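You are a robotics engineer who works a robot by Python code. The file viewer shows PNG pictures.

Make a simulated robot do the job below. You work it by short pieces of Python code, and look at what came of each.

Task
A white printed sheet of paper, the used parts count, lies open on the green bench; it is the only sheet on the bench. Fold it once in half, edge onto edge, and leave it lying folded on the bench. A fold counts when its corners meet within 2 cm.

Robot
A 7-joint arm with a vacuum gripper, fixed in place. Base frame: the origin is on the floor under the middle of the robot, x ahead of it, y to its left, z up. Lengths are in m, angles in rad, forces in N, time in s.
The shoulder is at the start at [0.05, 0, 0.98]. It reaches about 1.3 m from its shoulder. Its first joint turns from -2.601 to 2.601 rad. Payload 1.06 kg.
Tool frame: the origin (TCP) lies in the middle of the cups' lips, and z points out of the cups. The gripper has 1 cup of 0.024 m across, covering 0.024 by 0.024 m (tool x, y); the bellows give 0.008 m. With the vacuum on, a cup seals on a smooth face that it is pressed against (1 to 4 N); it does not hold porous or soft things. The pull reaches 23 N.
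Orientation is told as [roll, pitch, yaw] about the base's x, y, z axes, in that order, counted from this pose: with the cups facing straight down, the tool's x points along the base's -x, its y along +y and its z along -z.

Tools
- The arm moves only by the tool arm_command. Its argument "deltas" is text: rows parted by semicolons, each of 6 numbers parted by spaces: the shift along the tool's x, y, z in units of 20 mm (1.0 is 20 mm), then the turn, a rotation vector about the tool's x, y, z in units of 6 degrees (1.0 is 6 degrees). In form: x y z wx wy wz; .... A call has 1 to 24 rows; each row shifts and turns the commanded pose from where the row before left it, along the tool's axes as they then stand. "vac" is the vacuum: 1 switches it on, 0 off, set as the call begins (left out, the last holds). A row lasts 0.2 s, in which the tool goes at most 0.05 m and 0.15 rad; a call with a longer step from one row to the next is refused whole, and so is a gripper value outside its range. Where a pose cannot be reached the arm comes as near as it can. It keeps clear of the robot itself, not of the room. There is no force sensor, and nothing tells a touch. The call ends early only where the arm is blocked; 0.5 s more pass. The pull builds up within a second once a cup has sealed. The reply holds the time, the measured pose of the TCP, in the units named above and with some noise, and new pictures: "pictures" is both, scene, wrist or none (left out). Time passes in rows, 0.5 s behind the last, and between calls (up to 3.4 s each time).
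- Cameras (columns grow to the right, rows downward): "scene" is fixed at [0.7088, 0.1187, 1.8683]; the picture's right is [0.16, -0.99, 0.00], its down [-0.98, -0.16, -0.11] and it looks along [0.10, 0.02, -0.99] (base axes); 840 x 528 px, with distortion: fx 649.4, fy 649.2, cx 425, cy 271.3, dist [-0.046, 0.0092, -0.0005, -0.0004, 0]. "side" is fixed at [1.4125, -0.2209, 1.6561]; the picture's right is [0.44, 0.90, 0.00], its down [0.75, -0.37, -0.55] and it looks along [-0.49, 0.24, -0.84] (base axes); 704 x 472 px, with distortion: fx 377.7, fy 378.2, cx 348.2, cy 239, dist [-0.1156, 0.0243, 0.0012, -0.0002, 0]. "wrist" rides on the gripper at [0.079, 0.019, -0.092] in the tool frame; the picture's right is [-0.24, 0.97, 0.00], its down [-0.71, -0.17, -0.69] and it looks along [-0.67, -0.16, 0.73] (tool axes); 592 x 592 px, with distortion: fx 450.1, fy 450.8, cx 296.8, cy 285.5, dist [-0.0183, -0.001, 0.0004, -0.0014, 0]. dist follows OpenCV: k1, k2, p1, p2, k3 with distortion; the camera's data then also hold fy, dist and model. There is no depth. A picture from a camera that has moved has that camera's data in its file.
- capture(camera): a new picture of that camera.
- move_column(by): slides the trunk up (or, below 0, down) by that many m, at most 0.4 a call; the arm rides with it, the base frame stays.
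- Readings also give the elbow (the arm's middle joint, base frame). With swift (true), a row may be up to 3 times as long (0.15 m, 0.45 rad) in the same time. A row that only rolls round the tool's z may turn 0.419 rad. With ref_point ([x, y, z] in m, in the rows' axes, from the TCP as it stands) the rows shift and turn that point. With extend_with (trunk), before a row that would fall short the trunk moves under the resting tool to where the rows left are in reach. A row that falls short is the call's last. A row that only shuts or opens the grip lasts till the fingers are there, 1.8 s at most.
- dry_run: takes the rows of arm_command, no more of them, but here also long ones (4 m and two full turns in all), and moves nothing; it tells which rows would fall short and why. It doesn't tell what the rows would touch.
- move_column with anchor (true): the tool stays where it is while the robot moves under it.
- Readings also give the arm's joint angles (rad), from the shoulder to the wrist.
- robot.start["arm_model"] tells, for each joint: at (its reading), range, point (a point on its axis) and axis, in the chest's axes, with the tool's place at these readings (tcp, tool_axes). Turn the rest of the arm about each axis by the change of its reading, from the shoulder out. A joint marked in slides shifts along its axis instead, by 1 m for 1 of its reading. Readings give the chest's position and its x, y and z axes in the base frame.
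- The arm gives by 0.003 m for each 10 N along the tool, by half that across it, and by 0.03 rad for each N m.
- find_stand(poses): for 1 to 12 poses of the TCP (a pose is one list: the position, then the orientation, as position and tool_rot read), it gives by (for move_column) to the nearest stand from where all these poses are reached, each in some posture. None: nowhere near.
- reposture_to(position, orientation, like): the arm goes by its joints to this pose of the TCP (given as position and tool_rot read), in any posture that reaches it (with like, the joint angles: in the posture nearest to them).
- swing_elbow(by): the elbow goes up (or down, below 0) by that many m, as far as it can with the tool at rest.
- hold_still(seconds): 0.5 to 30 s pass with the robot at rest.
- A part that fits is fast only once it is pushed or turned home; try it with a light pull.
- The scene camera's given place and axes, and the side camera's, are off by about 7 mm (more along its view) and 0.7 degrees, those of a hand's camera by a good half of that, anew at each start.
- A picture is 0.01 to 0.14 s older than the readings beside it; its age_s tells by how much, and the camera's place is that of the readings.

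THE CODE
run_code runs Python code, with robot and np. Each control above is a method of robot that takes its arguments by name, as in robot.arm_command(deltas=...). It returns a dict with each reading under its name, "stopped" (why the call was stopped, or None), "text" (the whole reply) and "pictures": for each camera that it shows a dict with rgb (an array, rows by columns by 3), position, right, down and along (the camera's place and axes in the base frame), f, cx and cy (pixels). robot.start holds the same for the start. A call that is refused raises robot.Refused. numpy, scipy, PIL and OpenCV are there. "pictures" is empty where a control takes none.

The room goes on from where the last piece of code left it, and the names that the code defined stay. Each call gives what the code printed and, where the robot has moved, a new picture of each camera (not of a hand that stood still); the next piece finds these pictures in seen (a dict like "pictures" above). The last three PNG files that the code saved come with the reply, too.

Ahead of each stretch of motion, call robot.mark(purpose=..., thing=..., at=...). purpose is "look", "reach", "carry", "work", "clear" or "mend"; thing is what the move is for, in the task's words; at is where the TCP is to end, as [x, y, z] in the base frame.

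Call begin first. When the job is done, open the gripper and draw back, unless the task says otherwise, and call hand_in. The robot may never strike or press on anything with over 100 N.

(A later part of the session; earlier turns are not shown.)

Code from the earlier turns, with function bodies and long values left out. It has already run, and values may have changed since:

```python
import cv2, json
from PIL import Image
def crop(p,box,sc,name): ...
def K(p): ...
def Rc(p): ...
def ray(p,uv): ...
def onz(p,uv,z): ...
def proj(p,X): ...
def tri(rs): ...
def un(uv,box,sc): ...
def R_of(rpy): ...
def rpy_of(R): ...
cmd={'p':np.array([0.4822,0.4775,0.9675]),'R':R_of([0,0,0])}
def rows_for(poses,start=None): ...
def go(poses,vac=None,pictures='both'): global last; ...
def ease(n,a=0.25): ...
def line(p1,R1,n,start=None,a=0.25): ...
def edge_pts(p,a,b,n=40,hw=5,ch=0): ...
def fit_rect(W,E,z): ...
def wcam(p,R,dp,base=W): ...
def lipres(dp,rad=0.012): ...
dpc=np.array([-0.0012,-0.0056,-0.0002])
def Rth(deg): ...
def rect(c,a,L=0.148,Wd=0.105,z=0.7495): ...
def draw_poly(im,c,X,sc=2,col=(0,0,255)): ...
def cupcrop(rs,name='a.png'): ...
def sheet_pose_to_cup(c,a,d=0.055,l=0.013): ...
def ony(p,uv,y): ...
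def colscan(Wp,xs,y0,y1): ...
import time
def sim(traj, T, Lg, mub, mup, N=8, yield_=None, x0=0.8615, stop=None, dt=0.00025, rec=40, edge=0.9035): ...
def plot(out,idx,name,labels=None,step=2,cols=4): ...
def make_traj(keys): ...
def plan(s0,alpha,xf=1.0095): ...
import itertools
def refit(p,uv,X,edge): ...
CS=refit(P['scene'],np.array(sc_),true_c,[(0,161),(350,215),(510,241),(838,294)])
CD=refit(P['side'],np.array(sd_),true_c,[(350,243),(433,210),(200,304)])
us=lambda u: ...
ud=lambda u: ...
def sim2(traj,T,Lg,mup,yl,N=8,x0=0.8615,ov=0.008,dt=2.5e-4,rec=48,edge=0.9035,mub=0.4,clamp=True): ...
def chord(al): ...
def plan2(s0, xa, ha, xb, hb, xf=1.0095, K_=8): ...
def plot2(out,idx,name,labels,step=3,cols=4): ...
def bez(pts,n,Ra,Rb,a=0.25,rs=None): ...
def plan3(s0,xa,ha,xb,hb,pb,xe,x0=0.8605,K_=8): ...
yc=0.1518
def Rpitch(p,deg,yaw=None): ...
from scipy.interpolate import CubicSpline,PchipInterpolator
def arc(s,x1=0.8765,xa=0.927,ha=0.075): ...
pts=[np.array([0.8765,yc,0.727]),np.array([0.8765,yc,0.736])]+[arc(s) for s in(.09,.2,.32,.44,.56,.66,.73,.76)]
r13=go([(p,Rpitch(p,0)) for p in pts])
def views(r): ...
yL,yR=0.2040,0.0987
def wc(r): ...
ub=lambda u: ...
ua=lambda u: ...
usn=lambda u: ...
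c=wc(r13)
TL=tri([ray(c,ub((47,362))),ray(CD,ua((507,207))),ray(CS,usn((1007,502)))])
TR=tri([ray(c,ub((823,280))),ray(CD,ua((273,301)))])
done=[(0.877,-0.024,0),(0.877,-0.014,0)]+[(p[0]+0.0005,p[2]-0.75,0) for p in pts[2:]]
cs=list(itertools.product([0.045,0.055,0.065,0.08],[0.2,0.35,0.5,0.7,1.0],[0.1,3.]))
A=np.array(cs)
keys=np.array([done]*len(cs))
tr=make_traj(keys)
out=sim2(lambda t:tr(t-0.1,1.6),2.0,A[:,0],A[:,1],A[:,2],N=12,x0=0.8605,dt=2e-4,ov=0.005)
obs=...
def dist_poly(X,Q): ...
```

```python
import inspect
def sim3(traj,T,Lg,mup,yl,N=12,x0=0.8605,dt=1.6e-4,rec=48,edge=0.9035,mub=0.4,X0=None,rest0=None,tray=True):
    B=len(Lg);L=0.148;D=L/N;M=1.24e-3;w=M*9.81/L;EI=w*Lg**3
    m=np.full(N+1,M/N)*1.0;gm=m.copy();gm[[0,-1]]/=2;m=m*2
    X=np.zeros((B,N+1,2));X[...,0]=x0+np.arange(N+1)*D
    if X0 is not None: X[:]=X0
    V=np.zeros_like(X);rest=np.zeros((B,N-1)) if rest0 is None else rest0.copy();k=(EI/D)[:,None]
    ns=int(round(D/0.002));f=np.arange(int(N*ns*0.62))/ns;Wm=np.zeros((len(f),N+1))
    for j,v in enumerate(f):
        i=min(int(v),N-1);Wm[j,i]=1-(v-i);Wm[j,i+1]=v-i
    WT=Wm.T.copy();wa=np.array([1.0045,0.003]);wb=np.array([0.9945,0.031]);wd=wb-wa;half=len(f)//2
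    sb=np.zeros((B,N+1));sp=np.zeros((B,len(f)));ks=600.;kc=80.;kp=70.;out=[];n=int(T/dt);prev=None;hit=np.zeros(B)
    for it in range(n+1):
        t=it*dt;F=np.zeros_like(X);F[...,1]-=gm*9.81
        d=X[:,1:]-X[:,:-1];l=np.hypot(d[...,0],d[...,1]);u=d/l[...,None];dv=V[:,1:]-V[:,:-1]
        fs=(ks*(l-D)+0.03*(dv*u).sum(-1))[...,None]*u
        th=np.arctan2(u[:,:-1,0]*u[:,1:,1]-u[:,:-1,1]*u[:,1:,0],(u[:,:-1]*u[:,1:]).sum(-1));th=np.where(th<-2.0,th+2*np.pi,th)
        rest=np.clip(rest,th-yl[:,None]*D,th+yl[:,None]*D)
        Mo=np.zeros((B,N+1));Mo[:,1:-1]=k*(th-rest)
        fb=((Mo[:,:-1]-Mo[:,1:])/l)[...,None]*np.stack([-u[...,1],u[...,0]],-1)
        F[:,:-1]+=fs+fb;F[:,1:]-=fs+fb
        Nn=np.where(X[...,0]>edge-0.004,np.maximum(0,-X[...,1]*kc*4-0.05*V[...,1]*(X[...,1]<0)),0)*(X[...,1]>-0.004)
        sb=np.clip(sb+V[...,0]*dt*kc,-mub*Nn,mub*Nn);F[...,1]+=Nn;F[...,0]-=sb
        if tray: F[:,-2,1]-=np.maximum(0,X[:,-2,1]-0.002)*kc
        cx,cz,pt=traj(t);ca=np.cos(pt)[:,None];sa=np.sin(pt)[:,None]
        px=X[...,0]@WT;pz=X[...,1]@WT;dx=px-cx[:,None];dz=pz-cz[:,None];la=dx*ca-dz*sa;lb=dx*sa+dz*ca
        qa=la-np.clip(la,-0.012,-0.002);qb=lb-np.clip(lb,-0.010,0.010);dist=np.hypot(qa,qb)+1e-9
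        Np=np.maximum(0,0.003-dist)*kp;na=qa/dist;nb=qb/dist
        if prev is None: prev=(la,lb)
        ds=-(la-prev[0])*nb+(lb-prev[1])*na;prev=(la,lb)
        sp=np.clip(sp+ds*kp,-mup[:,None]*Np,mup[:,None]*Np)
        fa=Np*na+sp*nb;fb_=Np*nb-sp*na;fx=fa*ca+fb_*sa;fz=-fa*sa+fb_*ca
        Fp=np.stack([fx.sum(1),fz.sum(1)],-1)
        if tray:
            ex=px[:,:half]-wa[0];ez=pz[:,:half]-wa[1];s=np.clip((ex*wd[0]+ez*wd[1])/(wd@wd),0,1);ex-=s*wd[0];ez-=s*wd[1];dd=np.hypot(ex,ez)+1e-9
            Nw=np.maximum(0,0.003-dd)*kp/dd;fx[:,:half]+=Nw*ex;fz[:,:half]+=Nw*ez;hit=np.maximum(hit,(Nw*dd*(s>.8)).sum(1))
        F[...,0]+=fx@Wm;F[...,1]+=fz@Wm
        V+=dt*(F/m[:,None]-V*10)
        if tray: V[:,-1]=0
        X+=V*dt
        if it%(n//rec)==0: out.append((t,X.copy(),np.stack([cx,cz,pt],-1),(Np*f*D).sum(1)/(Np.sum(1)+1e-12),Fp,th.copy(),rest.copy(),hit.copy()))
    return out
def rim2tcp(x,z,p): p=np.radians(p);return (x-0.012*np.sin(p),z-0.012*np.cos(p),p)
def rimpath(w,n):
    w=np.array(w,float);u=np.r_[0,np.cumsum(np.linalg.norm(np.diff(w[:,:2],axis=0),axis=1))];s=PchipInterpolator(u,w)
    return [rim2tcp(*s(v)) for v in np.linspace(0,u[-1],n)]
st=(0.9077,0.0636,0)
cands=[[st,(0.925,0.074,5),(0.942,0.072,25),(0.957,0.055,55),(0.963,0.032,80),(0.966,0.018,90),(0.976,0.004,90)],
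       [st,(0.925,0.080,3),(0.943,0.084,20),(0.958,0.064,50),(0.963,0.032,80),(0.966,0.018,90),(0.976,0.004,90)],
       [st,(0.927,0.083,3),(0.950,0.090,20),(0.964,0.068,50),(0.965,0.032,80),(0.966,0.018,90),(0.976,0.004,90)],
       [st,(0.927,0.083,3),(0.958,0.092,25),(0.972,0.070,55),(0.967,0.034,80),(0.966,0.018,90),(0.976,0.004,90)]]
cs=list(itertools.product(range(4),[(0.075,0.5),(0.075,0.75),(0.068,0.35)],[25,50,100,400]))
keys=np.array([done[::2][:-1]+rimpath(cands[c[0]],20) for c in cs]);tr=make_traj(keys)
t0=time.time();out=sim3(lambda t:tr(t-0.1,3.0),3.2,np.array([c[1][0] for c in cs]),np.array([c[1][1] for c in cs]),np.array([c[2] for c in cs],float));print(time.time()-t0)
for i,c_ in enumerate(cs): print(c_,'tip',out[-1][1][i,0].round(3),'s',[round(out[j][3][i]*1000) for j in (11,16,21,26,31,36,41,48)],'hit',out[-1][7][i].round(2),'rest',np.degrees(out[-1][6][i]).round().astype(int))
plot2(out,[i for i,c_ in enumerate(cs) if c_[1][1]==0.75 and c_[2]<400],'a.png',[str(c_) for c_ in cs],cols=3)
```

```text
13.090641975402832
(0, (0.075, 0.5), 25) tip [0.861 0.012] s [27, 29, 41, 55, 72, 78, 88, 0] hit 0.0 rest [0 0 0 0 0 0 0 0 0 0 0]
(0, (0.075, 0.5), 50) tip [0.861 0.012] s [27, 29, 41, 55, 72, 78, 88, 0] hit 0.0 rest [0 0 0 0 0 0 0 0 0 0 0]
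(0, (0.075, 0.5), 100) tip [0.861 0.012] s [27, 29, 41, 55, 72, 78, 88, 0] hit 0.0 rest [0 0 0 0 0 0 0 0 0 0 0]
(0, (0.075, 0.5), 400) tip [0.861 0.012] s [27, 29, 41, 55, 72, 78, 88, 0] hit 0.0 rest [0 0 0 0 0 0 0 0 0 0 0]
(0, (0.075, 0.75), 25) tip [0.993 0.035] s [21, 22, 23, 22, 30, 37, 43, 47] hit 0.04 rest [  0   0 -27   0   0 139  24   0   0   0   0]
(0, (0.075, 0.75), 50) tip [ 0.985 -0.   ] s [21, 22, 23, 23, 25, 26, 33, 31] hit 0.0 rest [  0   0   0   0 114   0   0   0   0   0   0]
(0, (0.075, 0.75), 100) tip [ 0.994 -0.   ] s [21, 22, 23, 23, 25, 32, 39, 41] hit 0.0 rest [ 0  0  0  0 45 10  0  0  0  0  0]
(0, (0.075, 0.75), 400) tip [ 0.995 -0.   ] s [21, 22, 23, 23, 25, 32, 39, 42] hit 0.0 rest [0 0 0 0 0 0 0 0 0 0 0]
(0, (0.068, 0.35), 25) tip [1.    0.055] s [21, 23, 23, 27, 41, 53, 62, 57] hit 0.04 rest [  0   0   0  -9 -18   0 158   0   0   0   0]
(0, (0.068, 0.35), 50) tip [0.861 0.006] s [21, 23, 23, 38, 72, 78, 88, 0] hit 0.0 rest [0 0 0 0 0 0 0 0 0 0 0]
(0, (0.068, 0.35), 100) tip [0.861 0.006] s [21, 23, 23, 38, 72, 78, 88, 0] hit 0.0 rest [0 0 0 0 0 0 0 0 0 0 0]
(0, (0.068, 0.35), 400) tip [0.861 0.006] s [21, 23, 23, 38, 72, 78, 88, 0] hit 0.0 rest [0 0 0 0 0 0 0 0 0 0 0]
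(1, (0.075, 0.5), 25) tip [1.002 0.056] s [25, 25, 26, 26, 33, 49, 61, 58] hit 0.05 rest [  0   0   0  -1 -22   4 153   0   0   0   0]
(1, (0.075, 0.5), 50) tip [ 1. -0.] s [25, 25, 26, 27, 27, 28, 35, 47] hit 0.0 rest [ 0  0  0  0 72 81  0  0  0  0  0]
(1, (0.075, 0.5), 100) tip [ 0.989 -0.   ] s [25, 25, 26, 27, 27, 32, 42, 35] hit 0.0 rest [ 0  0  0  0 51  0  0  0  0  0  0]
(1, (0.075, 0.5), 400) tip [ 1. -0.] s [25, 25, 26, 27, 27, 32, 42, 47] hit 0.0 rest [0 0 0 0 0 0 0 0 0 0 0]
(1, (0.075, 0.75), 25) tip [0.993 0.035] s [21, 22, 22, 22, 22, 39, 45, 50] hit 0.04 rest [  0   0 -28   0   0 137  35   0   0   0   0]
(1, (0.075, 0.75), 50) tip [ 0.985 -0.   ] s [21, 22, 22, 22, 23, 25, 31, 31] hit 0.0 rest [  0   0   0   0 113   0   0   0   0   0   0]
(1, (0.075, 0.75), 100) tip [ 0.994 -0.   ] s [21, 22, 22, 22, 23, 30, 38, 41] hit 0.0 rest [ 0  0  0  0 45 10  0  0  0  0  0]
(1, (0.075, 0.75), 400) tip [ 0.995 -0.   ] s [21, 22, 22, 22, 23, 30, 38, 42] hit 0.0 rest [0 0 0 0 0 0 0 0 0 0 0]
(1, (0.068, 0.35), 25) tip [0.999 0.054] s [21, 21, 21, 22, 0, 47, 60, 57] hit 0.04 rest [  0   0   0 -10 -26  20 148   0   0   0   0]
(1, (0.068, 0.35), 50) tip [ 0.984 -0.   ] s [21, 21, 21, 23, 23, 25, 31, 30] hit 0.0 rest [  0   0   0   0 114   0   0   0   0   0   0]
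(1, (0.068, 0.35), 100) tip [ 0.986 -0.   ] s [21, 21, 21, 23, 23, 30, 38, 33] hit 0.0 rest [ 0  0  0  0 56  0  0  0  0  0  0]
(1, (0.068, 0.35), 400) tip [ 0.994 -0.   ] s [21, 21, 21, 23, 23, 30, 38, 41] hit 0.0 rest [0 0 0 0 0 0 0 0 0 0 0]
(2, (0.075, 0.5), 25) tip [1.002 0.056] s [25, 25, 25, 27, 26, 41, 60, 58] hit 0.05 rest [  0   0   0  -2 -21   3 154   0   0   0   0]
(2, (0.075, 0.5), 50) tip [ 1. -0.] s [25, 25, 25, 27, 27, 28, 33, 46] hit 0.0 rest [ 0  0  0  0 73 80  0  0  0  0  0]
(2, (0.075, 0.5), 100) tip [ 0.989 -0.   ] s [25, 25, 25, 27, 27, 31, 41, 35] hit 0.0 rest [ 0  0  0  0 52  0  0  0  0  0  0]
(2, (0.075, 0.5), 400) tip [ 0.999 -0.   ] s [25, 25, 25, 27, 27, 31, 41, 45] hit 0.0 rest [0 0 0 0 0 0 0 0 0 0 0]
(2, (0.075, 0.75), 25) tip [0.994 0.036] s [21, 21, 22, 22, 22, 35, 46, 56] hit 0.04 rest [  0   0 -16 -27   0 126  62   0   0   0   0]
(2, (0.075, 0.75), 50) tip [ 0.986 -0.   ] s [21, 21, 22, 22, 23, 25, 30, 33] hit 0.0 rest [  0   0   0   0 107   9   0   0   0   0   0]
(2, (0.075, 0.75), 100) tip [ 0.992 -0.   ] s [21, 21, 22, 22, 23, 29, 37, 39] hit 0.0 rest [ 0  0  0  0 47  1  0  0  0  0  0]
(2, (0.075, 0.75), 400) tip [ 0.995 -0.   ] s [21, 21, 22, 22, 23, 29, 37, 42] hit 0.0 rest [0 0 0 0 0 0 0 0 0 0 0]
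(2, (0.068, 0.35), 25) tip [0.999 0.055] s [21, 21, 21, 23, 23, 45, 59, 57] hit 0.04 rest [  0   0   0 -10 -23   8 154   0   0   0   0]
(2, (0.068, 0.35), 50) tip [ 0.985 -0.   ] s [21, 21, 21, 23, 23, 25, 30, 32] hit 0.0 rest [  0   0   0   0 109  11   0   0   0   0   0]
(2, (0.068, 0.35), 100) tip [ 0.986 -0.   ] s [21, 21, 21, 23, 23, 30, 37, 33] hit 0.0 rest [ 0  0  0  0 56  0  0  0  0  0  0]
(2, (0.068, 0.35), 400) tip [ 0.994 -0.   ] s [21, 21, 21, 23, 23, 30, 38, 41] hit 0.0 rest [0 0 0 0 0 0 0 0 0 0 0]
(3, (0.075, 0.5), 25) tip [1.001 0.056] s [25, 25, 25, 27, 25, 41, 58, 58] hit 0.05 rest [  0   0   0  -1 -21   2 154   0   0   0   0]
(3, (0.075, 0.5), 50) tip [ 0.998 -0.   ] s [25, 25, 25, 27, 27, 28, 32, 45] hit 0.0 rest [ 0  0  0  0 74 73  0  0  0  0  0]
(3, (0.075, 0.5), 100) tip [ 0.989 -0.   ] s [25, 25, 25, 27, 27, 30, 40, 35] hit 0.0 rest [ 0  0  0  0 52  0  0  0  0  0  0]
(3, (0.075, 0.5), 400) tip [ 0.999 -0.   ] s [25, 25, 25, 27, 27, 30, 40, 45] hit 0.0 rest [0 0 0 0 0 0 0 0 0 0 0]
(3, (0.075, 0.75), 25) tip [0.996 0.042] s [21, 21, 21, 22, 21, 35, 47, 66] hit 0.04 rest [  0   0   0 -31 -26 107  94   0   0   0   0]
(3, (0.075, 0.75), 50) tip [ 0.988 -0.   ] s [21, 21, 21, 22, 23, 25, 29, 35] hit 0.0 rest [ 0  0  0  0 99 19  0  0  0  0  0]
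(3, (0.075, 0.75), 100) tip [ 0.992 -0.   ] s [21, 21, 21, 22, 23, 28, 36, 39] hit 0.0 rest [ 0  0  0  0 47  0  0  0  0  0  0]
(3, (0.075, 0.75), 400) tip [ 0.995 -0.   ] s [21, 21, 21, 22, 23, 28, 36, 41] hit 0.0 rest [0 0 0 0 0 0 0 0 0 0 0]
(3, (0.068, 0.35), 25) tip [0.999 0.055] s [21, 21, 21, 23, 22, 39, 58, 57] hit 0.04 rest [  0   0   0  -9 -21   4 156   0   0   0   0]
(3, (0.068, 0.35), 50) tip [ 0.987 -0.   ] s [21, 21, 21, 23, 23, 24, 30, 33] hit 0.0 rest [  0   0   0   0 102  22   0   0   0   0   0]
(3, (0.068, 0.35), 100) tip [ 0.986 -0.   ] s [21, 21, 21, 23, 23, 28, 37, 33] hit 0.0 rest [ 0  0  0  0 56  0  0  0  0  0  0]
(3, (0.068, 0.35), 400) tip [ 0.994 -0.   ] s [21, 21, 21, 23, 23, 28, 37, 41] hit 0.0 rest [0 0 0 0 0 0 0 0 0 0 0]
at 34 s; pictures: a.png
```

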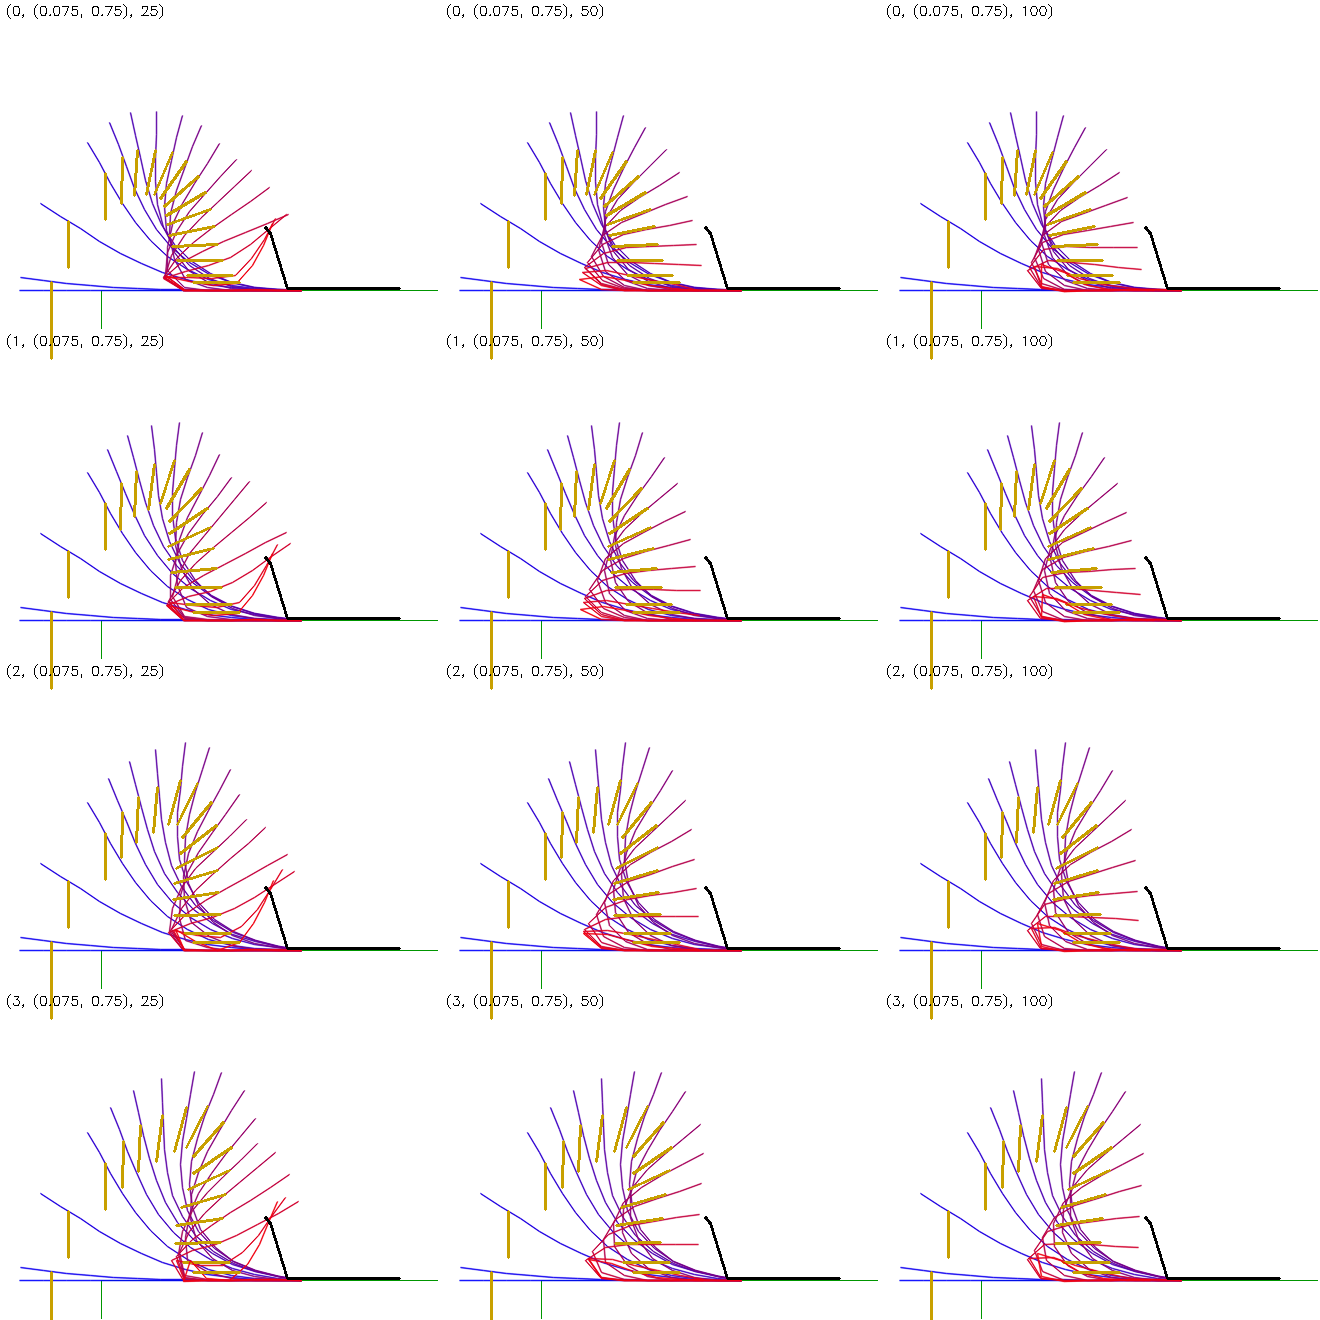

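```python
def rimposes(w,n,a=0.25):
    w=np.array(w,float);u=np.r_[0,np.cumsum(np.linalg.norm(np.diff(w[:,:2],axis=0),axis=1))];s=PchipInterpolator(u,w);o=[]
    for v in ease(n,a)*u[-1]:
        x,z,p=rim2tcp(*s(v));q=np.array([x,yc,z+0.75]);o.append((q,Rpitch(q,np.degrees(p))))
    return o
path=rimposes([(0.9072,0.0636,0),(0.926,0.081,4),(0.946,0.086,21),(0.9625,0.066,48)],13,0.2)
print(robot.dry_run(deltas=rows_for(path))['text'])
robot.mark(purpose="work",thing="sheet of paper",at=[float(v) for v in path[-1][0]])
r14=go(path);views(r14)
```

```text
every row is in reach
clock: 36.8
position: [0.954, 0.1506, 0.8078]
tool_rot: [0.732, 0.002, -1.408]
joint angles: [-0.166, 1.536, 0.155, 0.152, 0.0, -0.803, 1.574]
elbow: [0.7298, 0.1121, 0.9553]
joints allow a turn about the tool's z of: [1.396, -4.538]
trunk travel left (down, up): [-0.475, 0.235]
chest position: [-0.0005, 0.0005, 0.9796]
chest axes: [[1.0, 0.0, -0.0001], [0.0, 1.0, -0.0001], [0.0001, 0.0001, 1.0]]
cmd [0.9536 0.1518 0.808 ] [ 0.733   0.     -1.4044] err [ 0.0004 -0.0012 -0.0002] stopped None
at 37 s; pictures: scene, wrist, side, a.png, b.png
```

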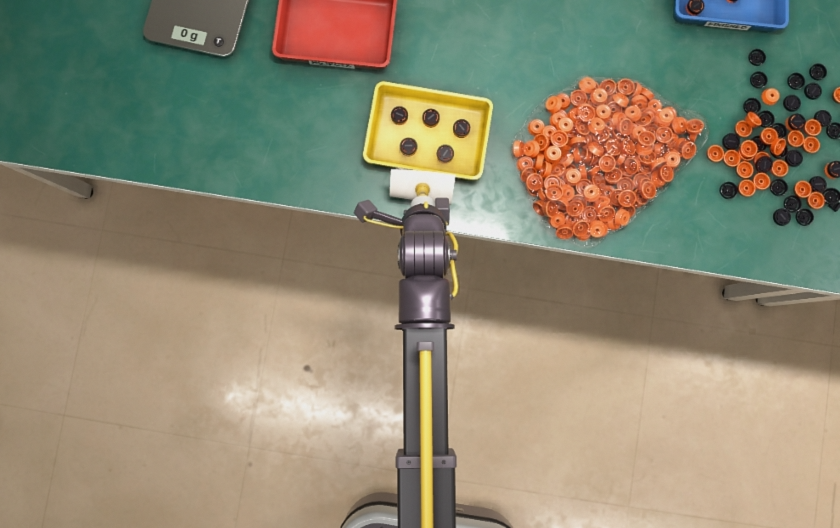

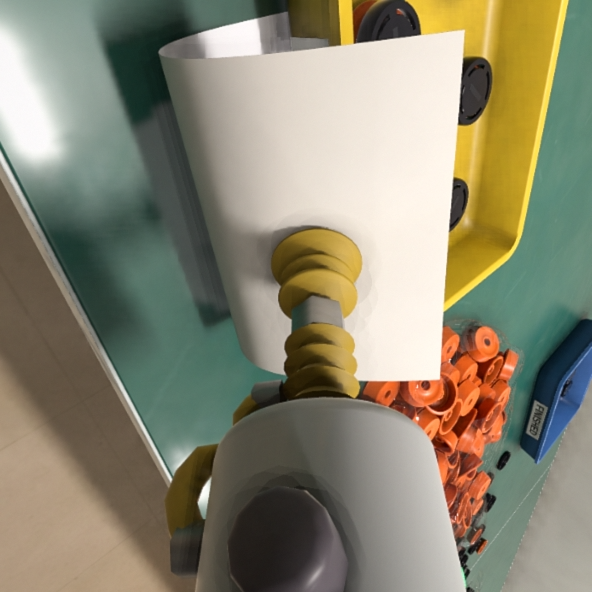

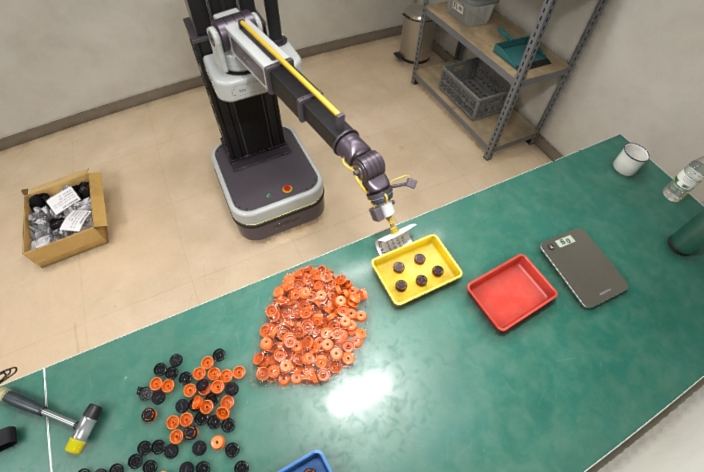

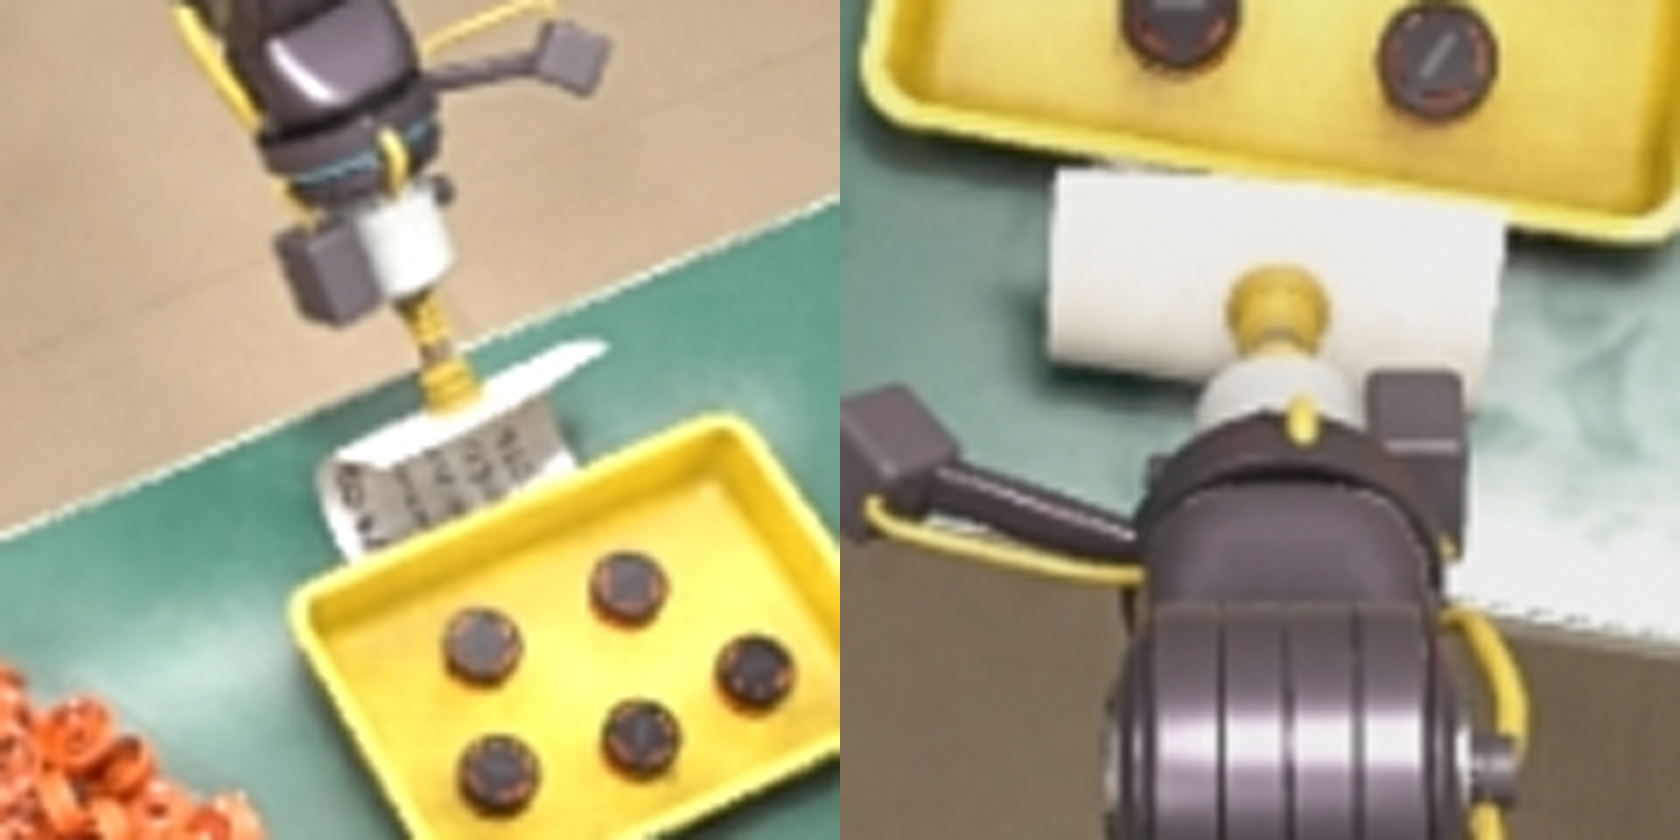

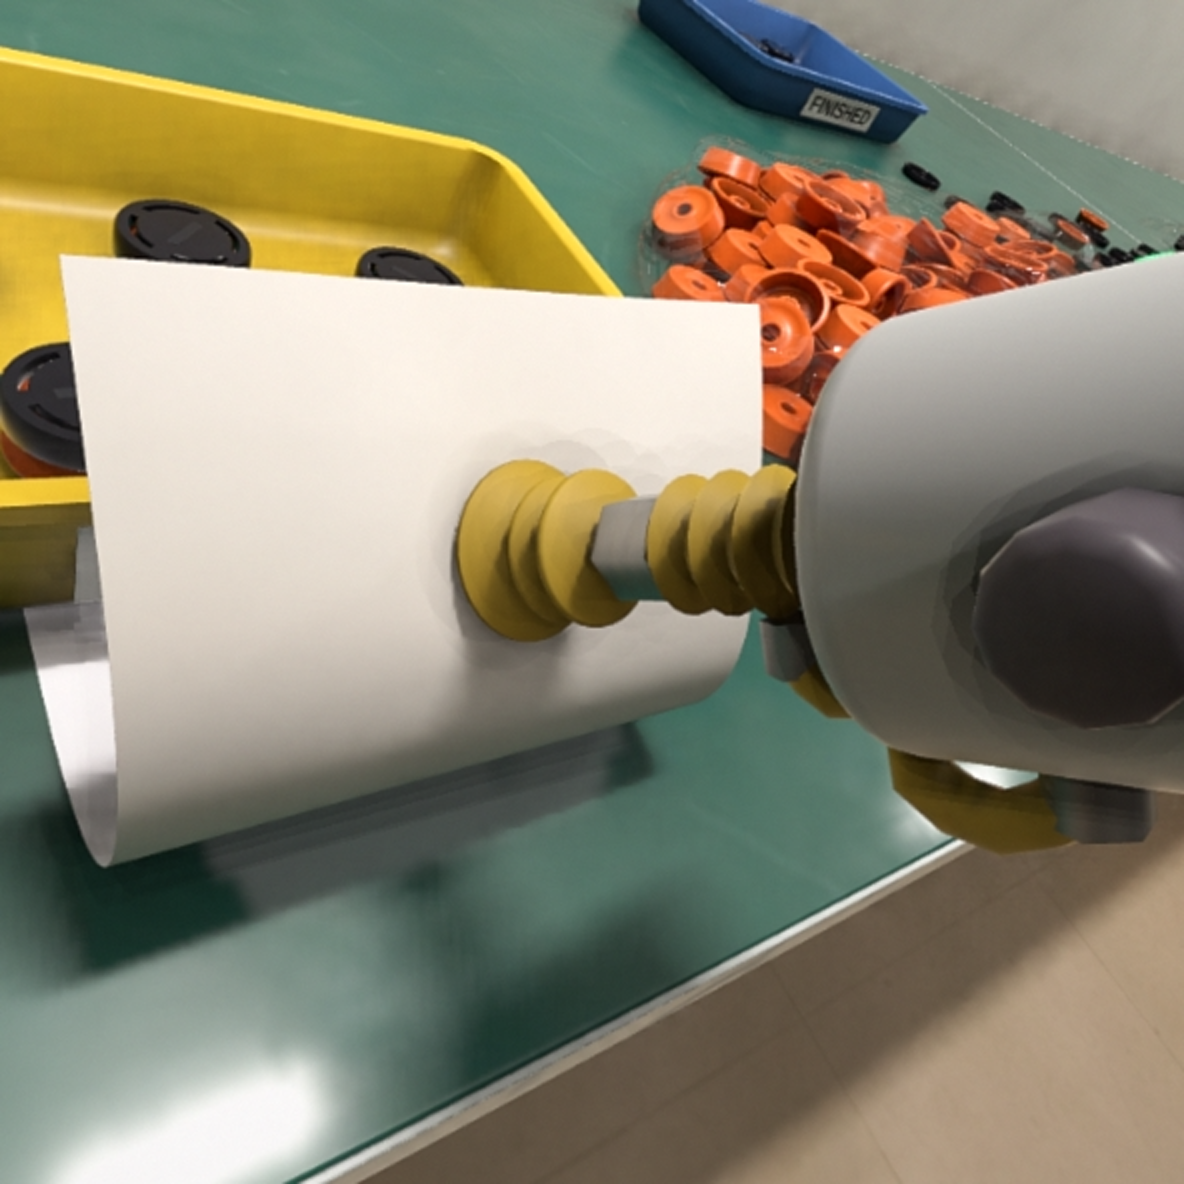

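```python
c=wc(r14)
TL=tri([ray(c,ub((61,254))),ray(CD,ua((609,347))),ray(CS,usn((1057,168)))]);TR=tri([ray(c,ub((759,304))),ray(CD,ua((368,468))),ray(CS,usn((1507,218)))])
print(TL,TR)
Lp=[(61,254),(75,380),(92,500),(105,620),(114,720),(118,800),(115,850),(106,866),(90,850),(70,790),(47,700),(24,609)]
print('L',np.array([ony(c,ub(u),yL)[[0,2]] for u in Lp]))
print('R',np.array([ony(c,ub(u),yR)[[0,2]] for u in[(759,304),(761,400),(760,460),(750,625),(738,665),(718,692)]]))
print('rim',[onz(c,ub(u),0.783) for u in[(0,507),(90,504),(0,480)]])
crop(r14['pictures']['wrist'],(140,0,360,120),6,'a.png')
```

```text
(array([0.9741, 0.204 , 0.8339]), [np.float64(0.0004459036548907675), np.float64(0.0011669852264479404), np.float64(0.0009438762119441688)]) (array([0.981 , 0.0983, 0.8308]), [np.float64(0.0021487666267647003), np.float64(0.002925045309766287), np.float64(0.0015775555172087825)])
L [[0.9762 0.8325]
 [0.9676 0.8244]
 [0.9579 0.8177]
 [0.9498 0.8094]
 [0.9436 0.8012]
 [0.9393 0.7926]
 [0.9383 0.7834]
 [0.9407 0.7746]
 [0.9479 0.7649]
 [0.9602 0.7594]
 [0.9776 0.7567]
 [0.9982 0.7536]]
R [[0.9833 0.831 ]
 [0.9721 0.8196]
 [0.9653 0.8121]
 [0.947  0.7891]
 [0.9437 0.7814]
 [0.9433 0.7735]]
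rim [array([0.9924, 0.2076, 0.783 ]), array([0.9921, 0.1965, 0.783 ]), array([0.9978, 0.2069, 0.783 ])]
at 37 s; pictures: a.png
```

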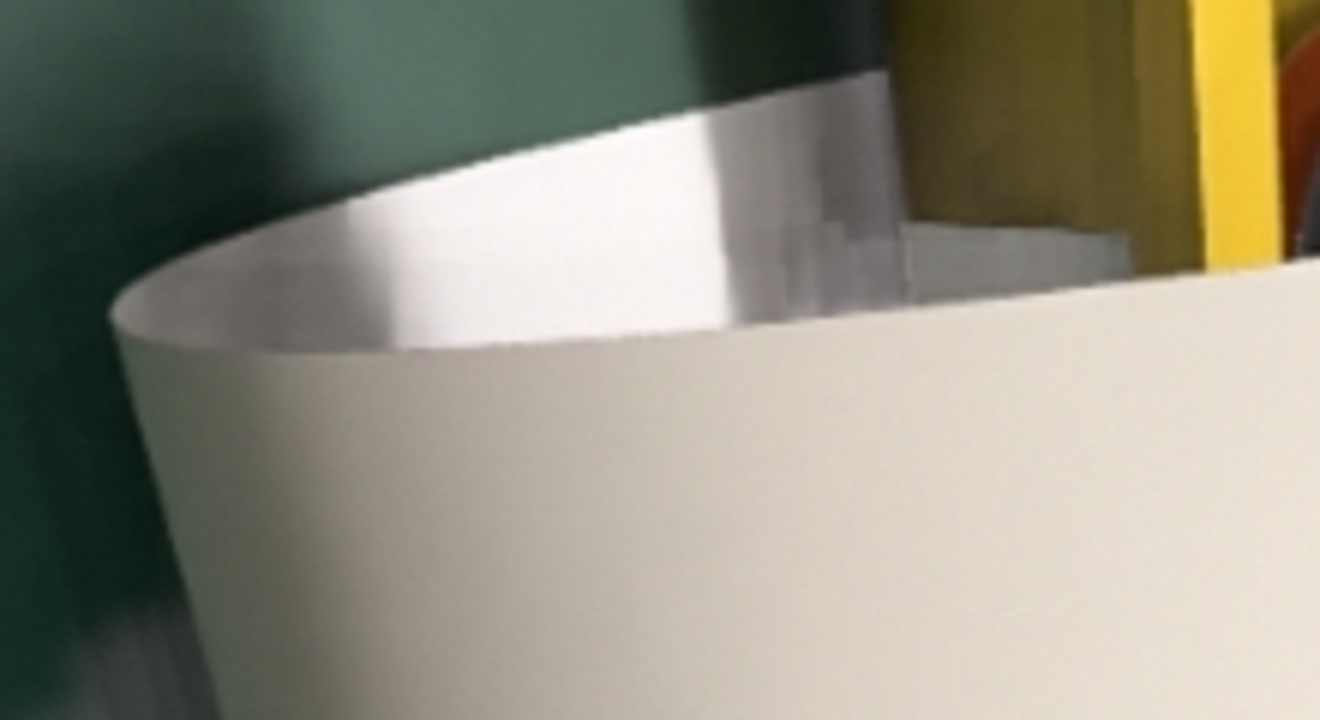

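```python
def rimposes2(w,n,a=0.25):
    w=np.array(w,float);u=np.r_[0,np.cumsum(np.linalg.norm(np.diff(w[:,:2],axis=0),axis=1))];s=PchipInterpolator(u,w);o=[]
    for v in ease(n,a)*u[-1]:
        xr,zr,pd,ya=s(v);R=Rpitch(None,pd,np.radians(ya));q=np.array([xr,yrim,zr+0.75])-0.012*R[:,1];o.append((q,R))
    return o
rim=cmd['p']+0.012*cmd['R'][:,1];yrim=rim[1];print(rim)
path=rimposes2([(rim[0],rim[2]-0.75,48,9.53),(0.9655,0.053,63,5),(0.9665,0.040,78,1)],7,0.3)
robot.mark(purpose="work",thing="sheet of paper",at=[float(v) for v in path[-1][0]])
r15=go(path);views(r15)
```

```text
[0.9624 0.1533 0.816 ]
clock: 38.7
position: [0.9542, 0.1521, 0.7886]
tool_rot: [0.211, -0.001, -1.554]
joint angles: [-0.175, 1.567, 0.201, 0.197, -0.033, -1.358, 1.731]
elbow: [0.8158, 0.1357, 0.9766]
joints allow a turn about the tool's z of: [1.222, -4.712]
trunk travel left (down, up): [-0.475, 0.235]
chest position: [-0.0006, 0.0005, 0.9796]
chest axes: [[1.0, 0.0, 0.0], [0.0, 1.0, -0.0001], [0.0, 0.0001, 1.0]]
cmd [0.9548 0.1531 0.7875] [ 0.2094  0.     -1.5533] err [-0.0006 -0.001   0.0011] stopped None
at 39 s; pictures: scene, wrist, side, a.png, b.png
```

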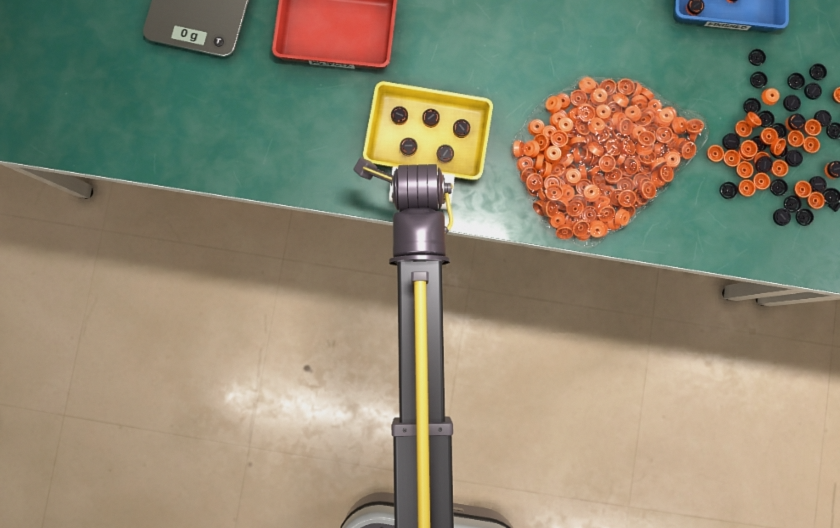

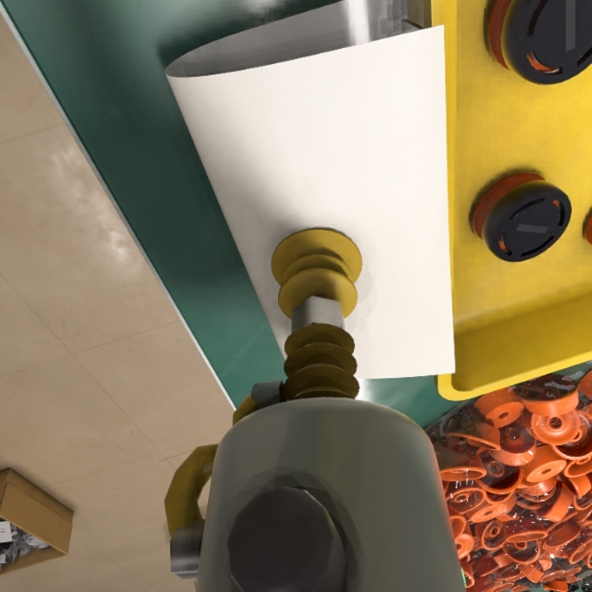

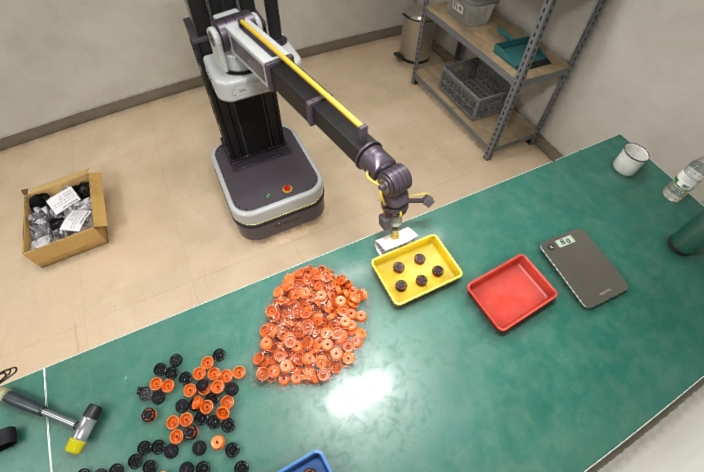

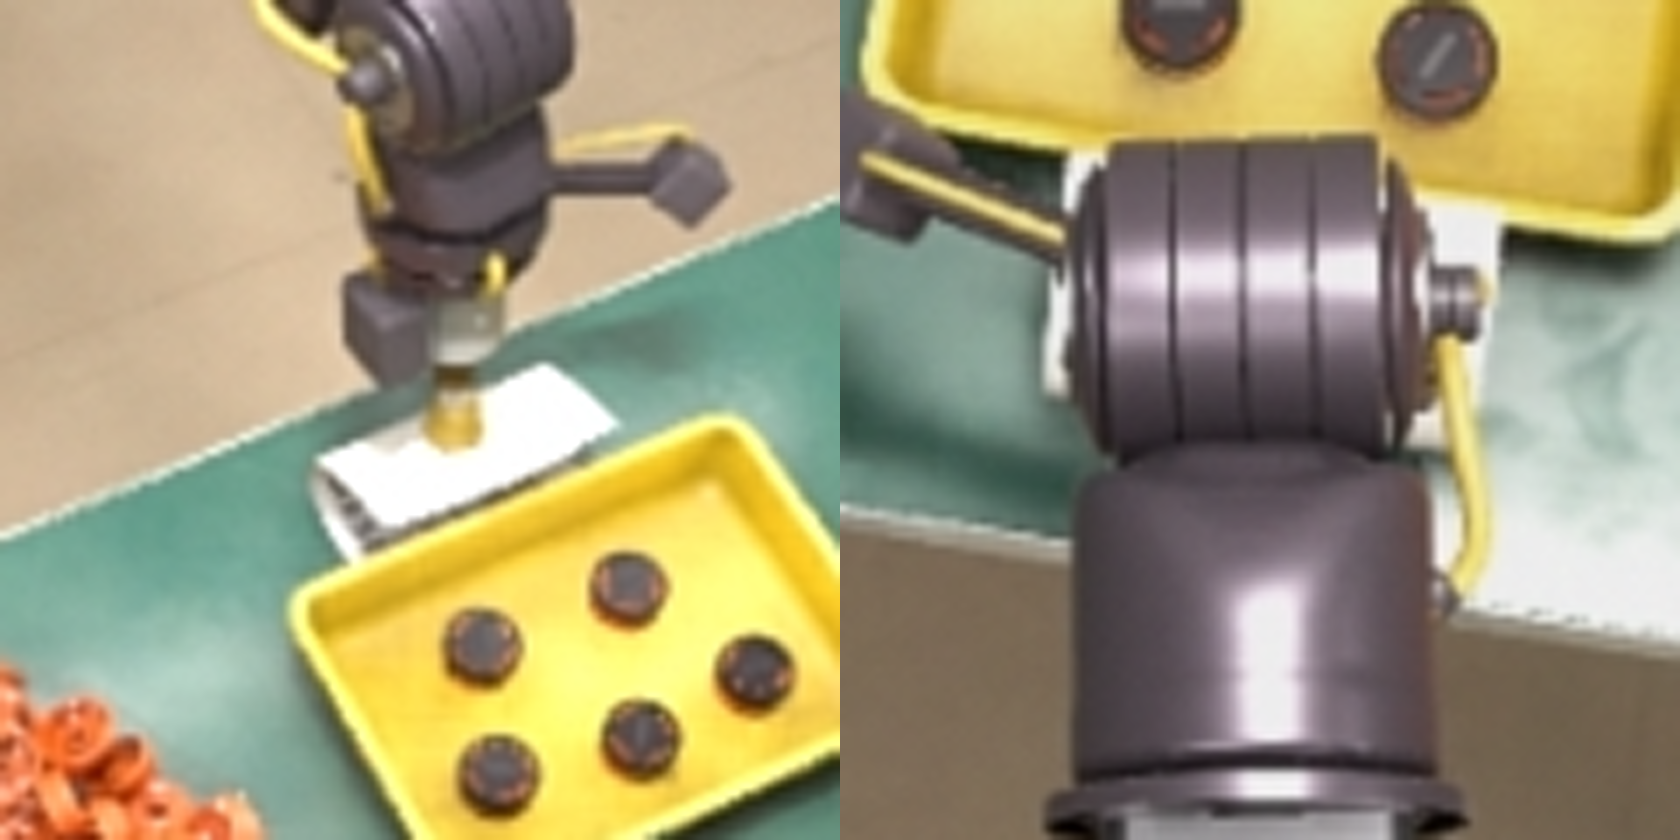

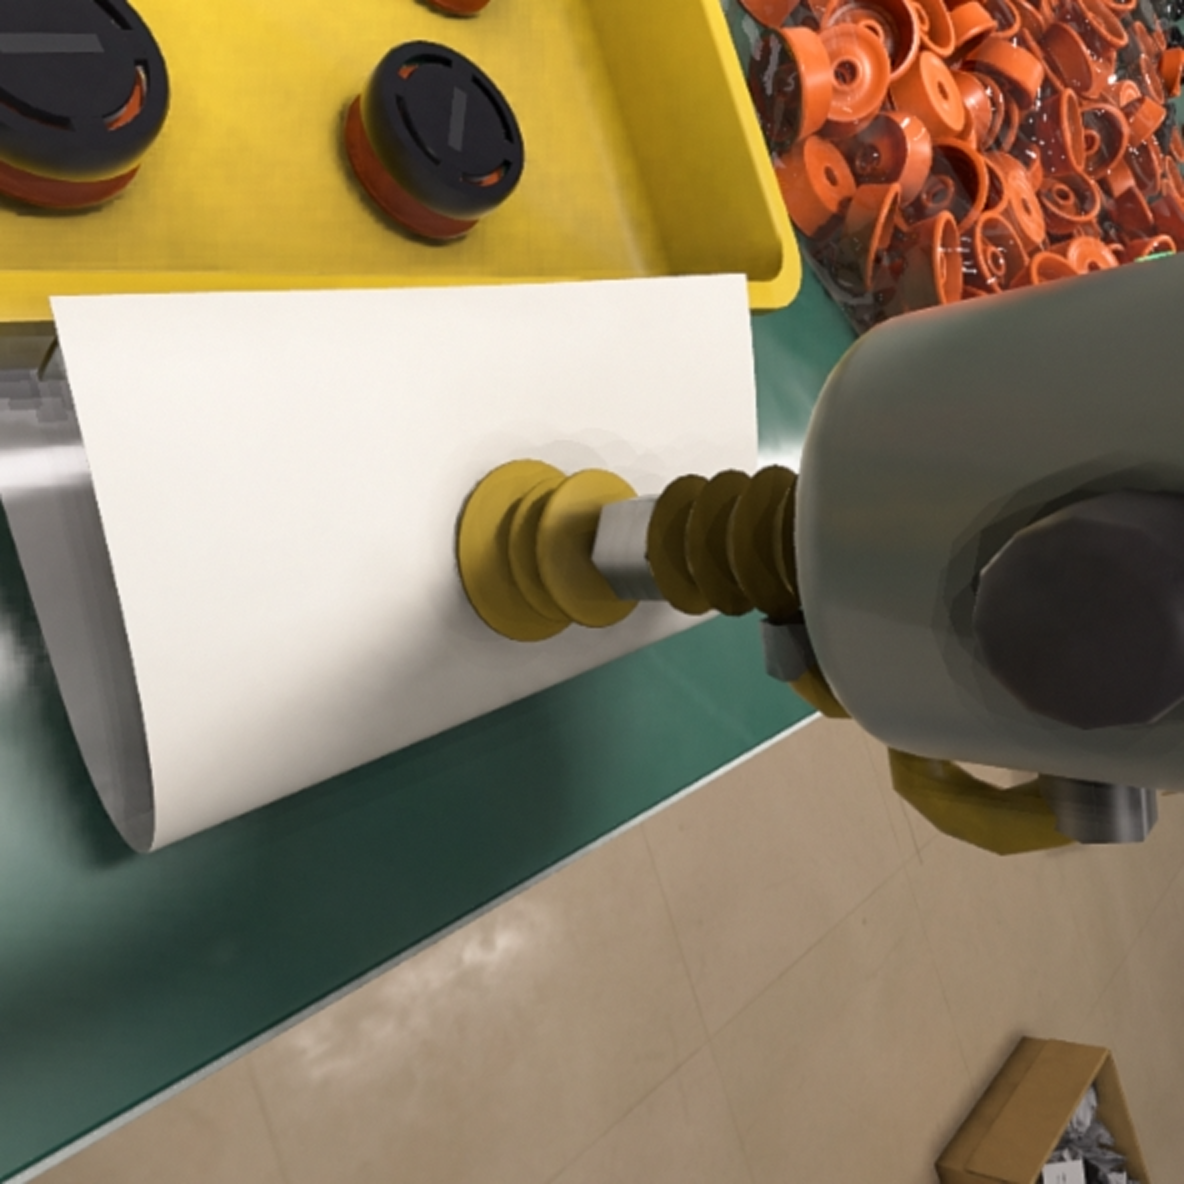

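```python
c=wc(r15)
TL=tri([ray(c,ub((50,296))),ray(CD,ua((620,422))),ray(CS,usn((1068,152)))]);TR=tri([ray(c,ub((746,273))),ray(CD,ua((384,537))),ray(CS,usn((1502,212)))])
print(TL,TR)
Lp=[(50,296),(75,400),(100,510),(125,620),(143,720),(153,800),(154,840),(147,852),(125,835),(90,765),(50,650),(0,500)]
for y_ in(yL,yL-0.002): print('L',np.array([ony(c,ub(u),y_)[[0,2]] for u in Lp]).T)
print('R',np.array([ony(c,ub(u),yR)[[0,2]] for u in[(746,273),(753,370),(758,460)]]))
print('rim',[onz(c,ub(u),0.783) for u in[(0,322),(50,321),(755,308)]])
```

```text
(array([0.9871, 0.2055, 0.7993]), [np.float64(0.0011733709662190377), np.float64(0.000459666096691391), np.float64(0.0009723741026894183)]) (array([0.9907, 0.0994, 0.7978]), [np.float64(0.0014554379486760329), np.float64(0.0014573620597318163), np.float64(0.001251017521999061)])
L [[0.9879 0.9785 0.9684 0.9579 0.9482 0.9399 0.9356 0.9341 0.9361 0.9451
  0.9603 0.9808]
 [0.795  0.7932 0.7908 0.7882 0.7841 0.779  0.7748 0.7705 0.7633 0.757
  0.7546 0.7523]]
L [[0.991  0.9809 0.97   0.9587 0.9483 0.9394 0.9347 0.9331 0.9353 0.945
  0.9613 0.9833]
 [0.7885 0.7866 0.7839 0.7811 0.7767 0.7712 0.7667 0.7621 0.7543 0.7475
  0.745  0.7425]]
R [[0.9898 0.7987]
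 [0.9746 0.7943]
 [0.96   0.7897]]
rim [array([0.9909, 0.2057, 0.783 ]), array([0.9908, 0.2011, 0.783 ]), array([0.9906, 0.0743, 0.783 ])]
at 39 s; pictures: none, as the robot has not moved
```

```python
path=rimposes2([(0.9665,0.040,78,1),(0.9640,0.035,83,0),(0.9636,0.029,87,-0.5),(0.9645,0.023,90,-1)],6,0.3)
robot.mark(purpose="work",thing="sheet of paper",at=[float(v) for v in path[-1][0]])
r16=go(path);views(r16)
```

```text
clock: 40.1
position: [0.9527, 0.1535, 0.7732]
tool_rot: [0.003, -0.001, -1.59]
joint angles: [-0.168, 1.557, 0.22, 0.215, 0.0, -1.553, 1.758]
elbow: [0.8536, 0.1372, 0.9731]
joints allow a turn about the tool's z of: [1.222, -4.712]
trunk travel left (down, up): [-0.475, 0.235]
chest position: [-0.0005, 0.0005, 0.9796]
chest axes: [[1.0, 0.0, -0.0001], [0.0, 1.0, -0.0001], [0.0001, 0.0001, 1.0]]
cmd [0.9525 0.1535 0.773 ] [ 0.      0.     -1.5882] err [0.0002 0.     0.0002] stopped None
at 40 s; pictures: scene, wrist, side, a.png, b.png
```

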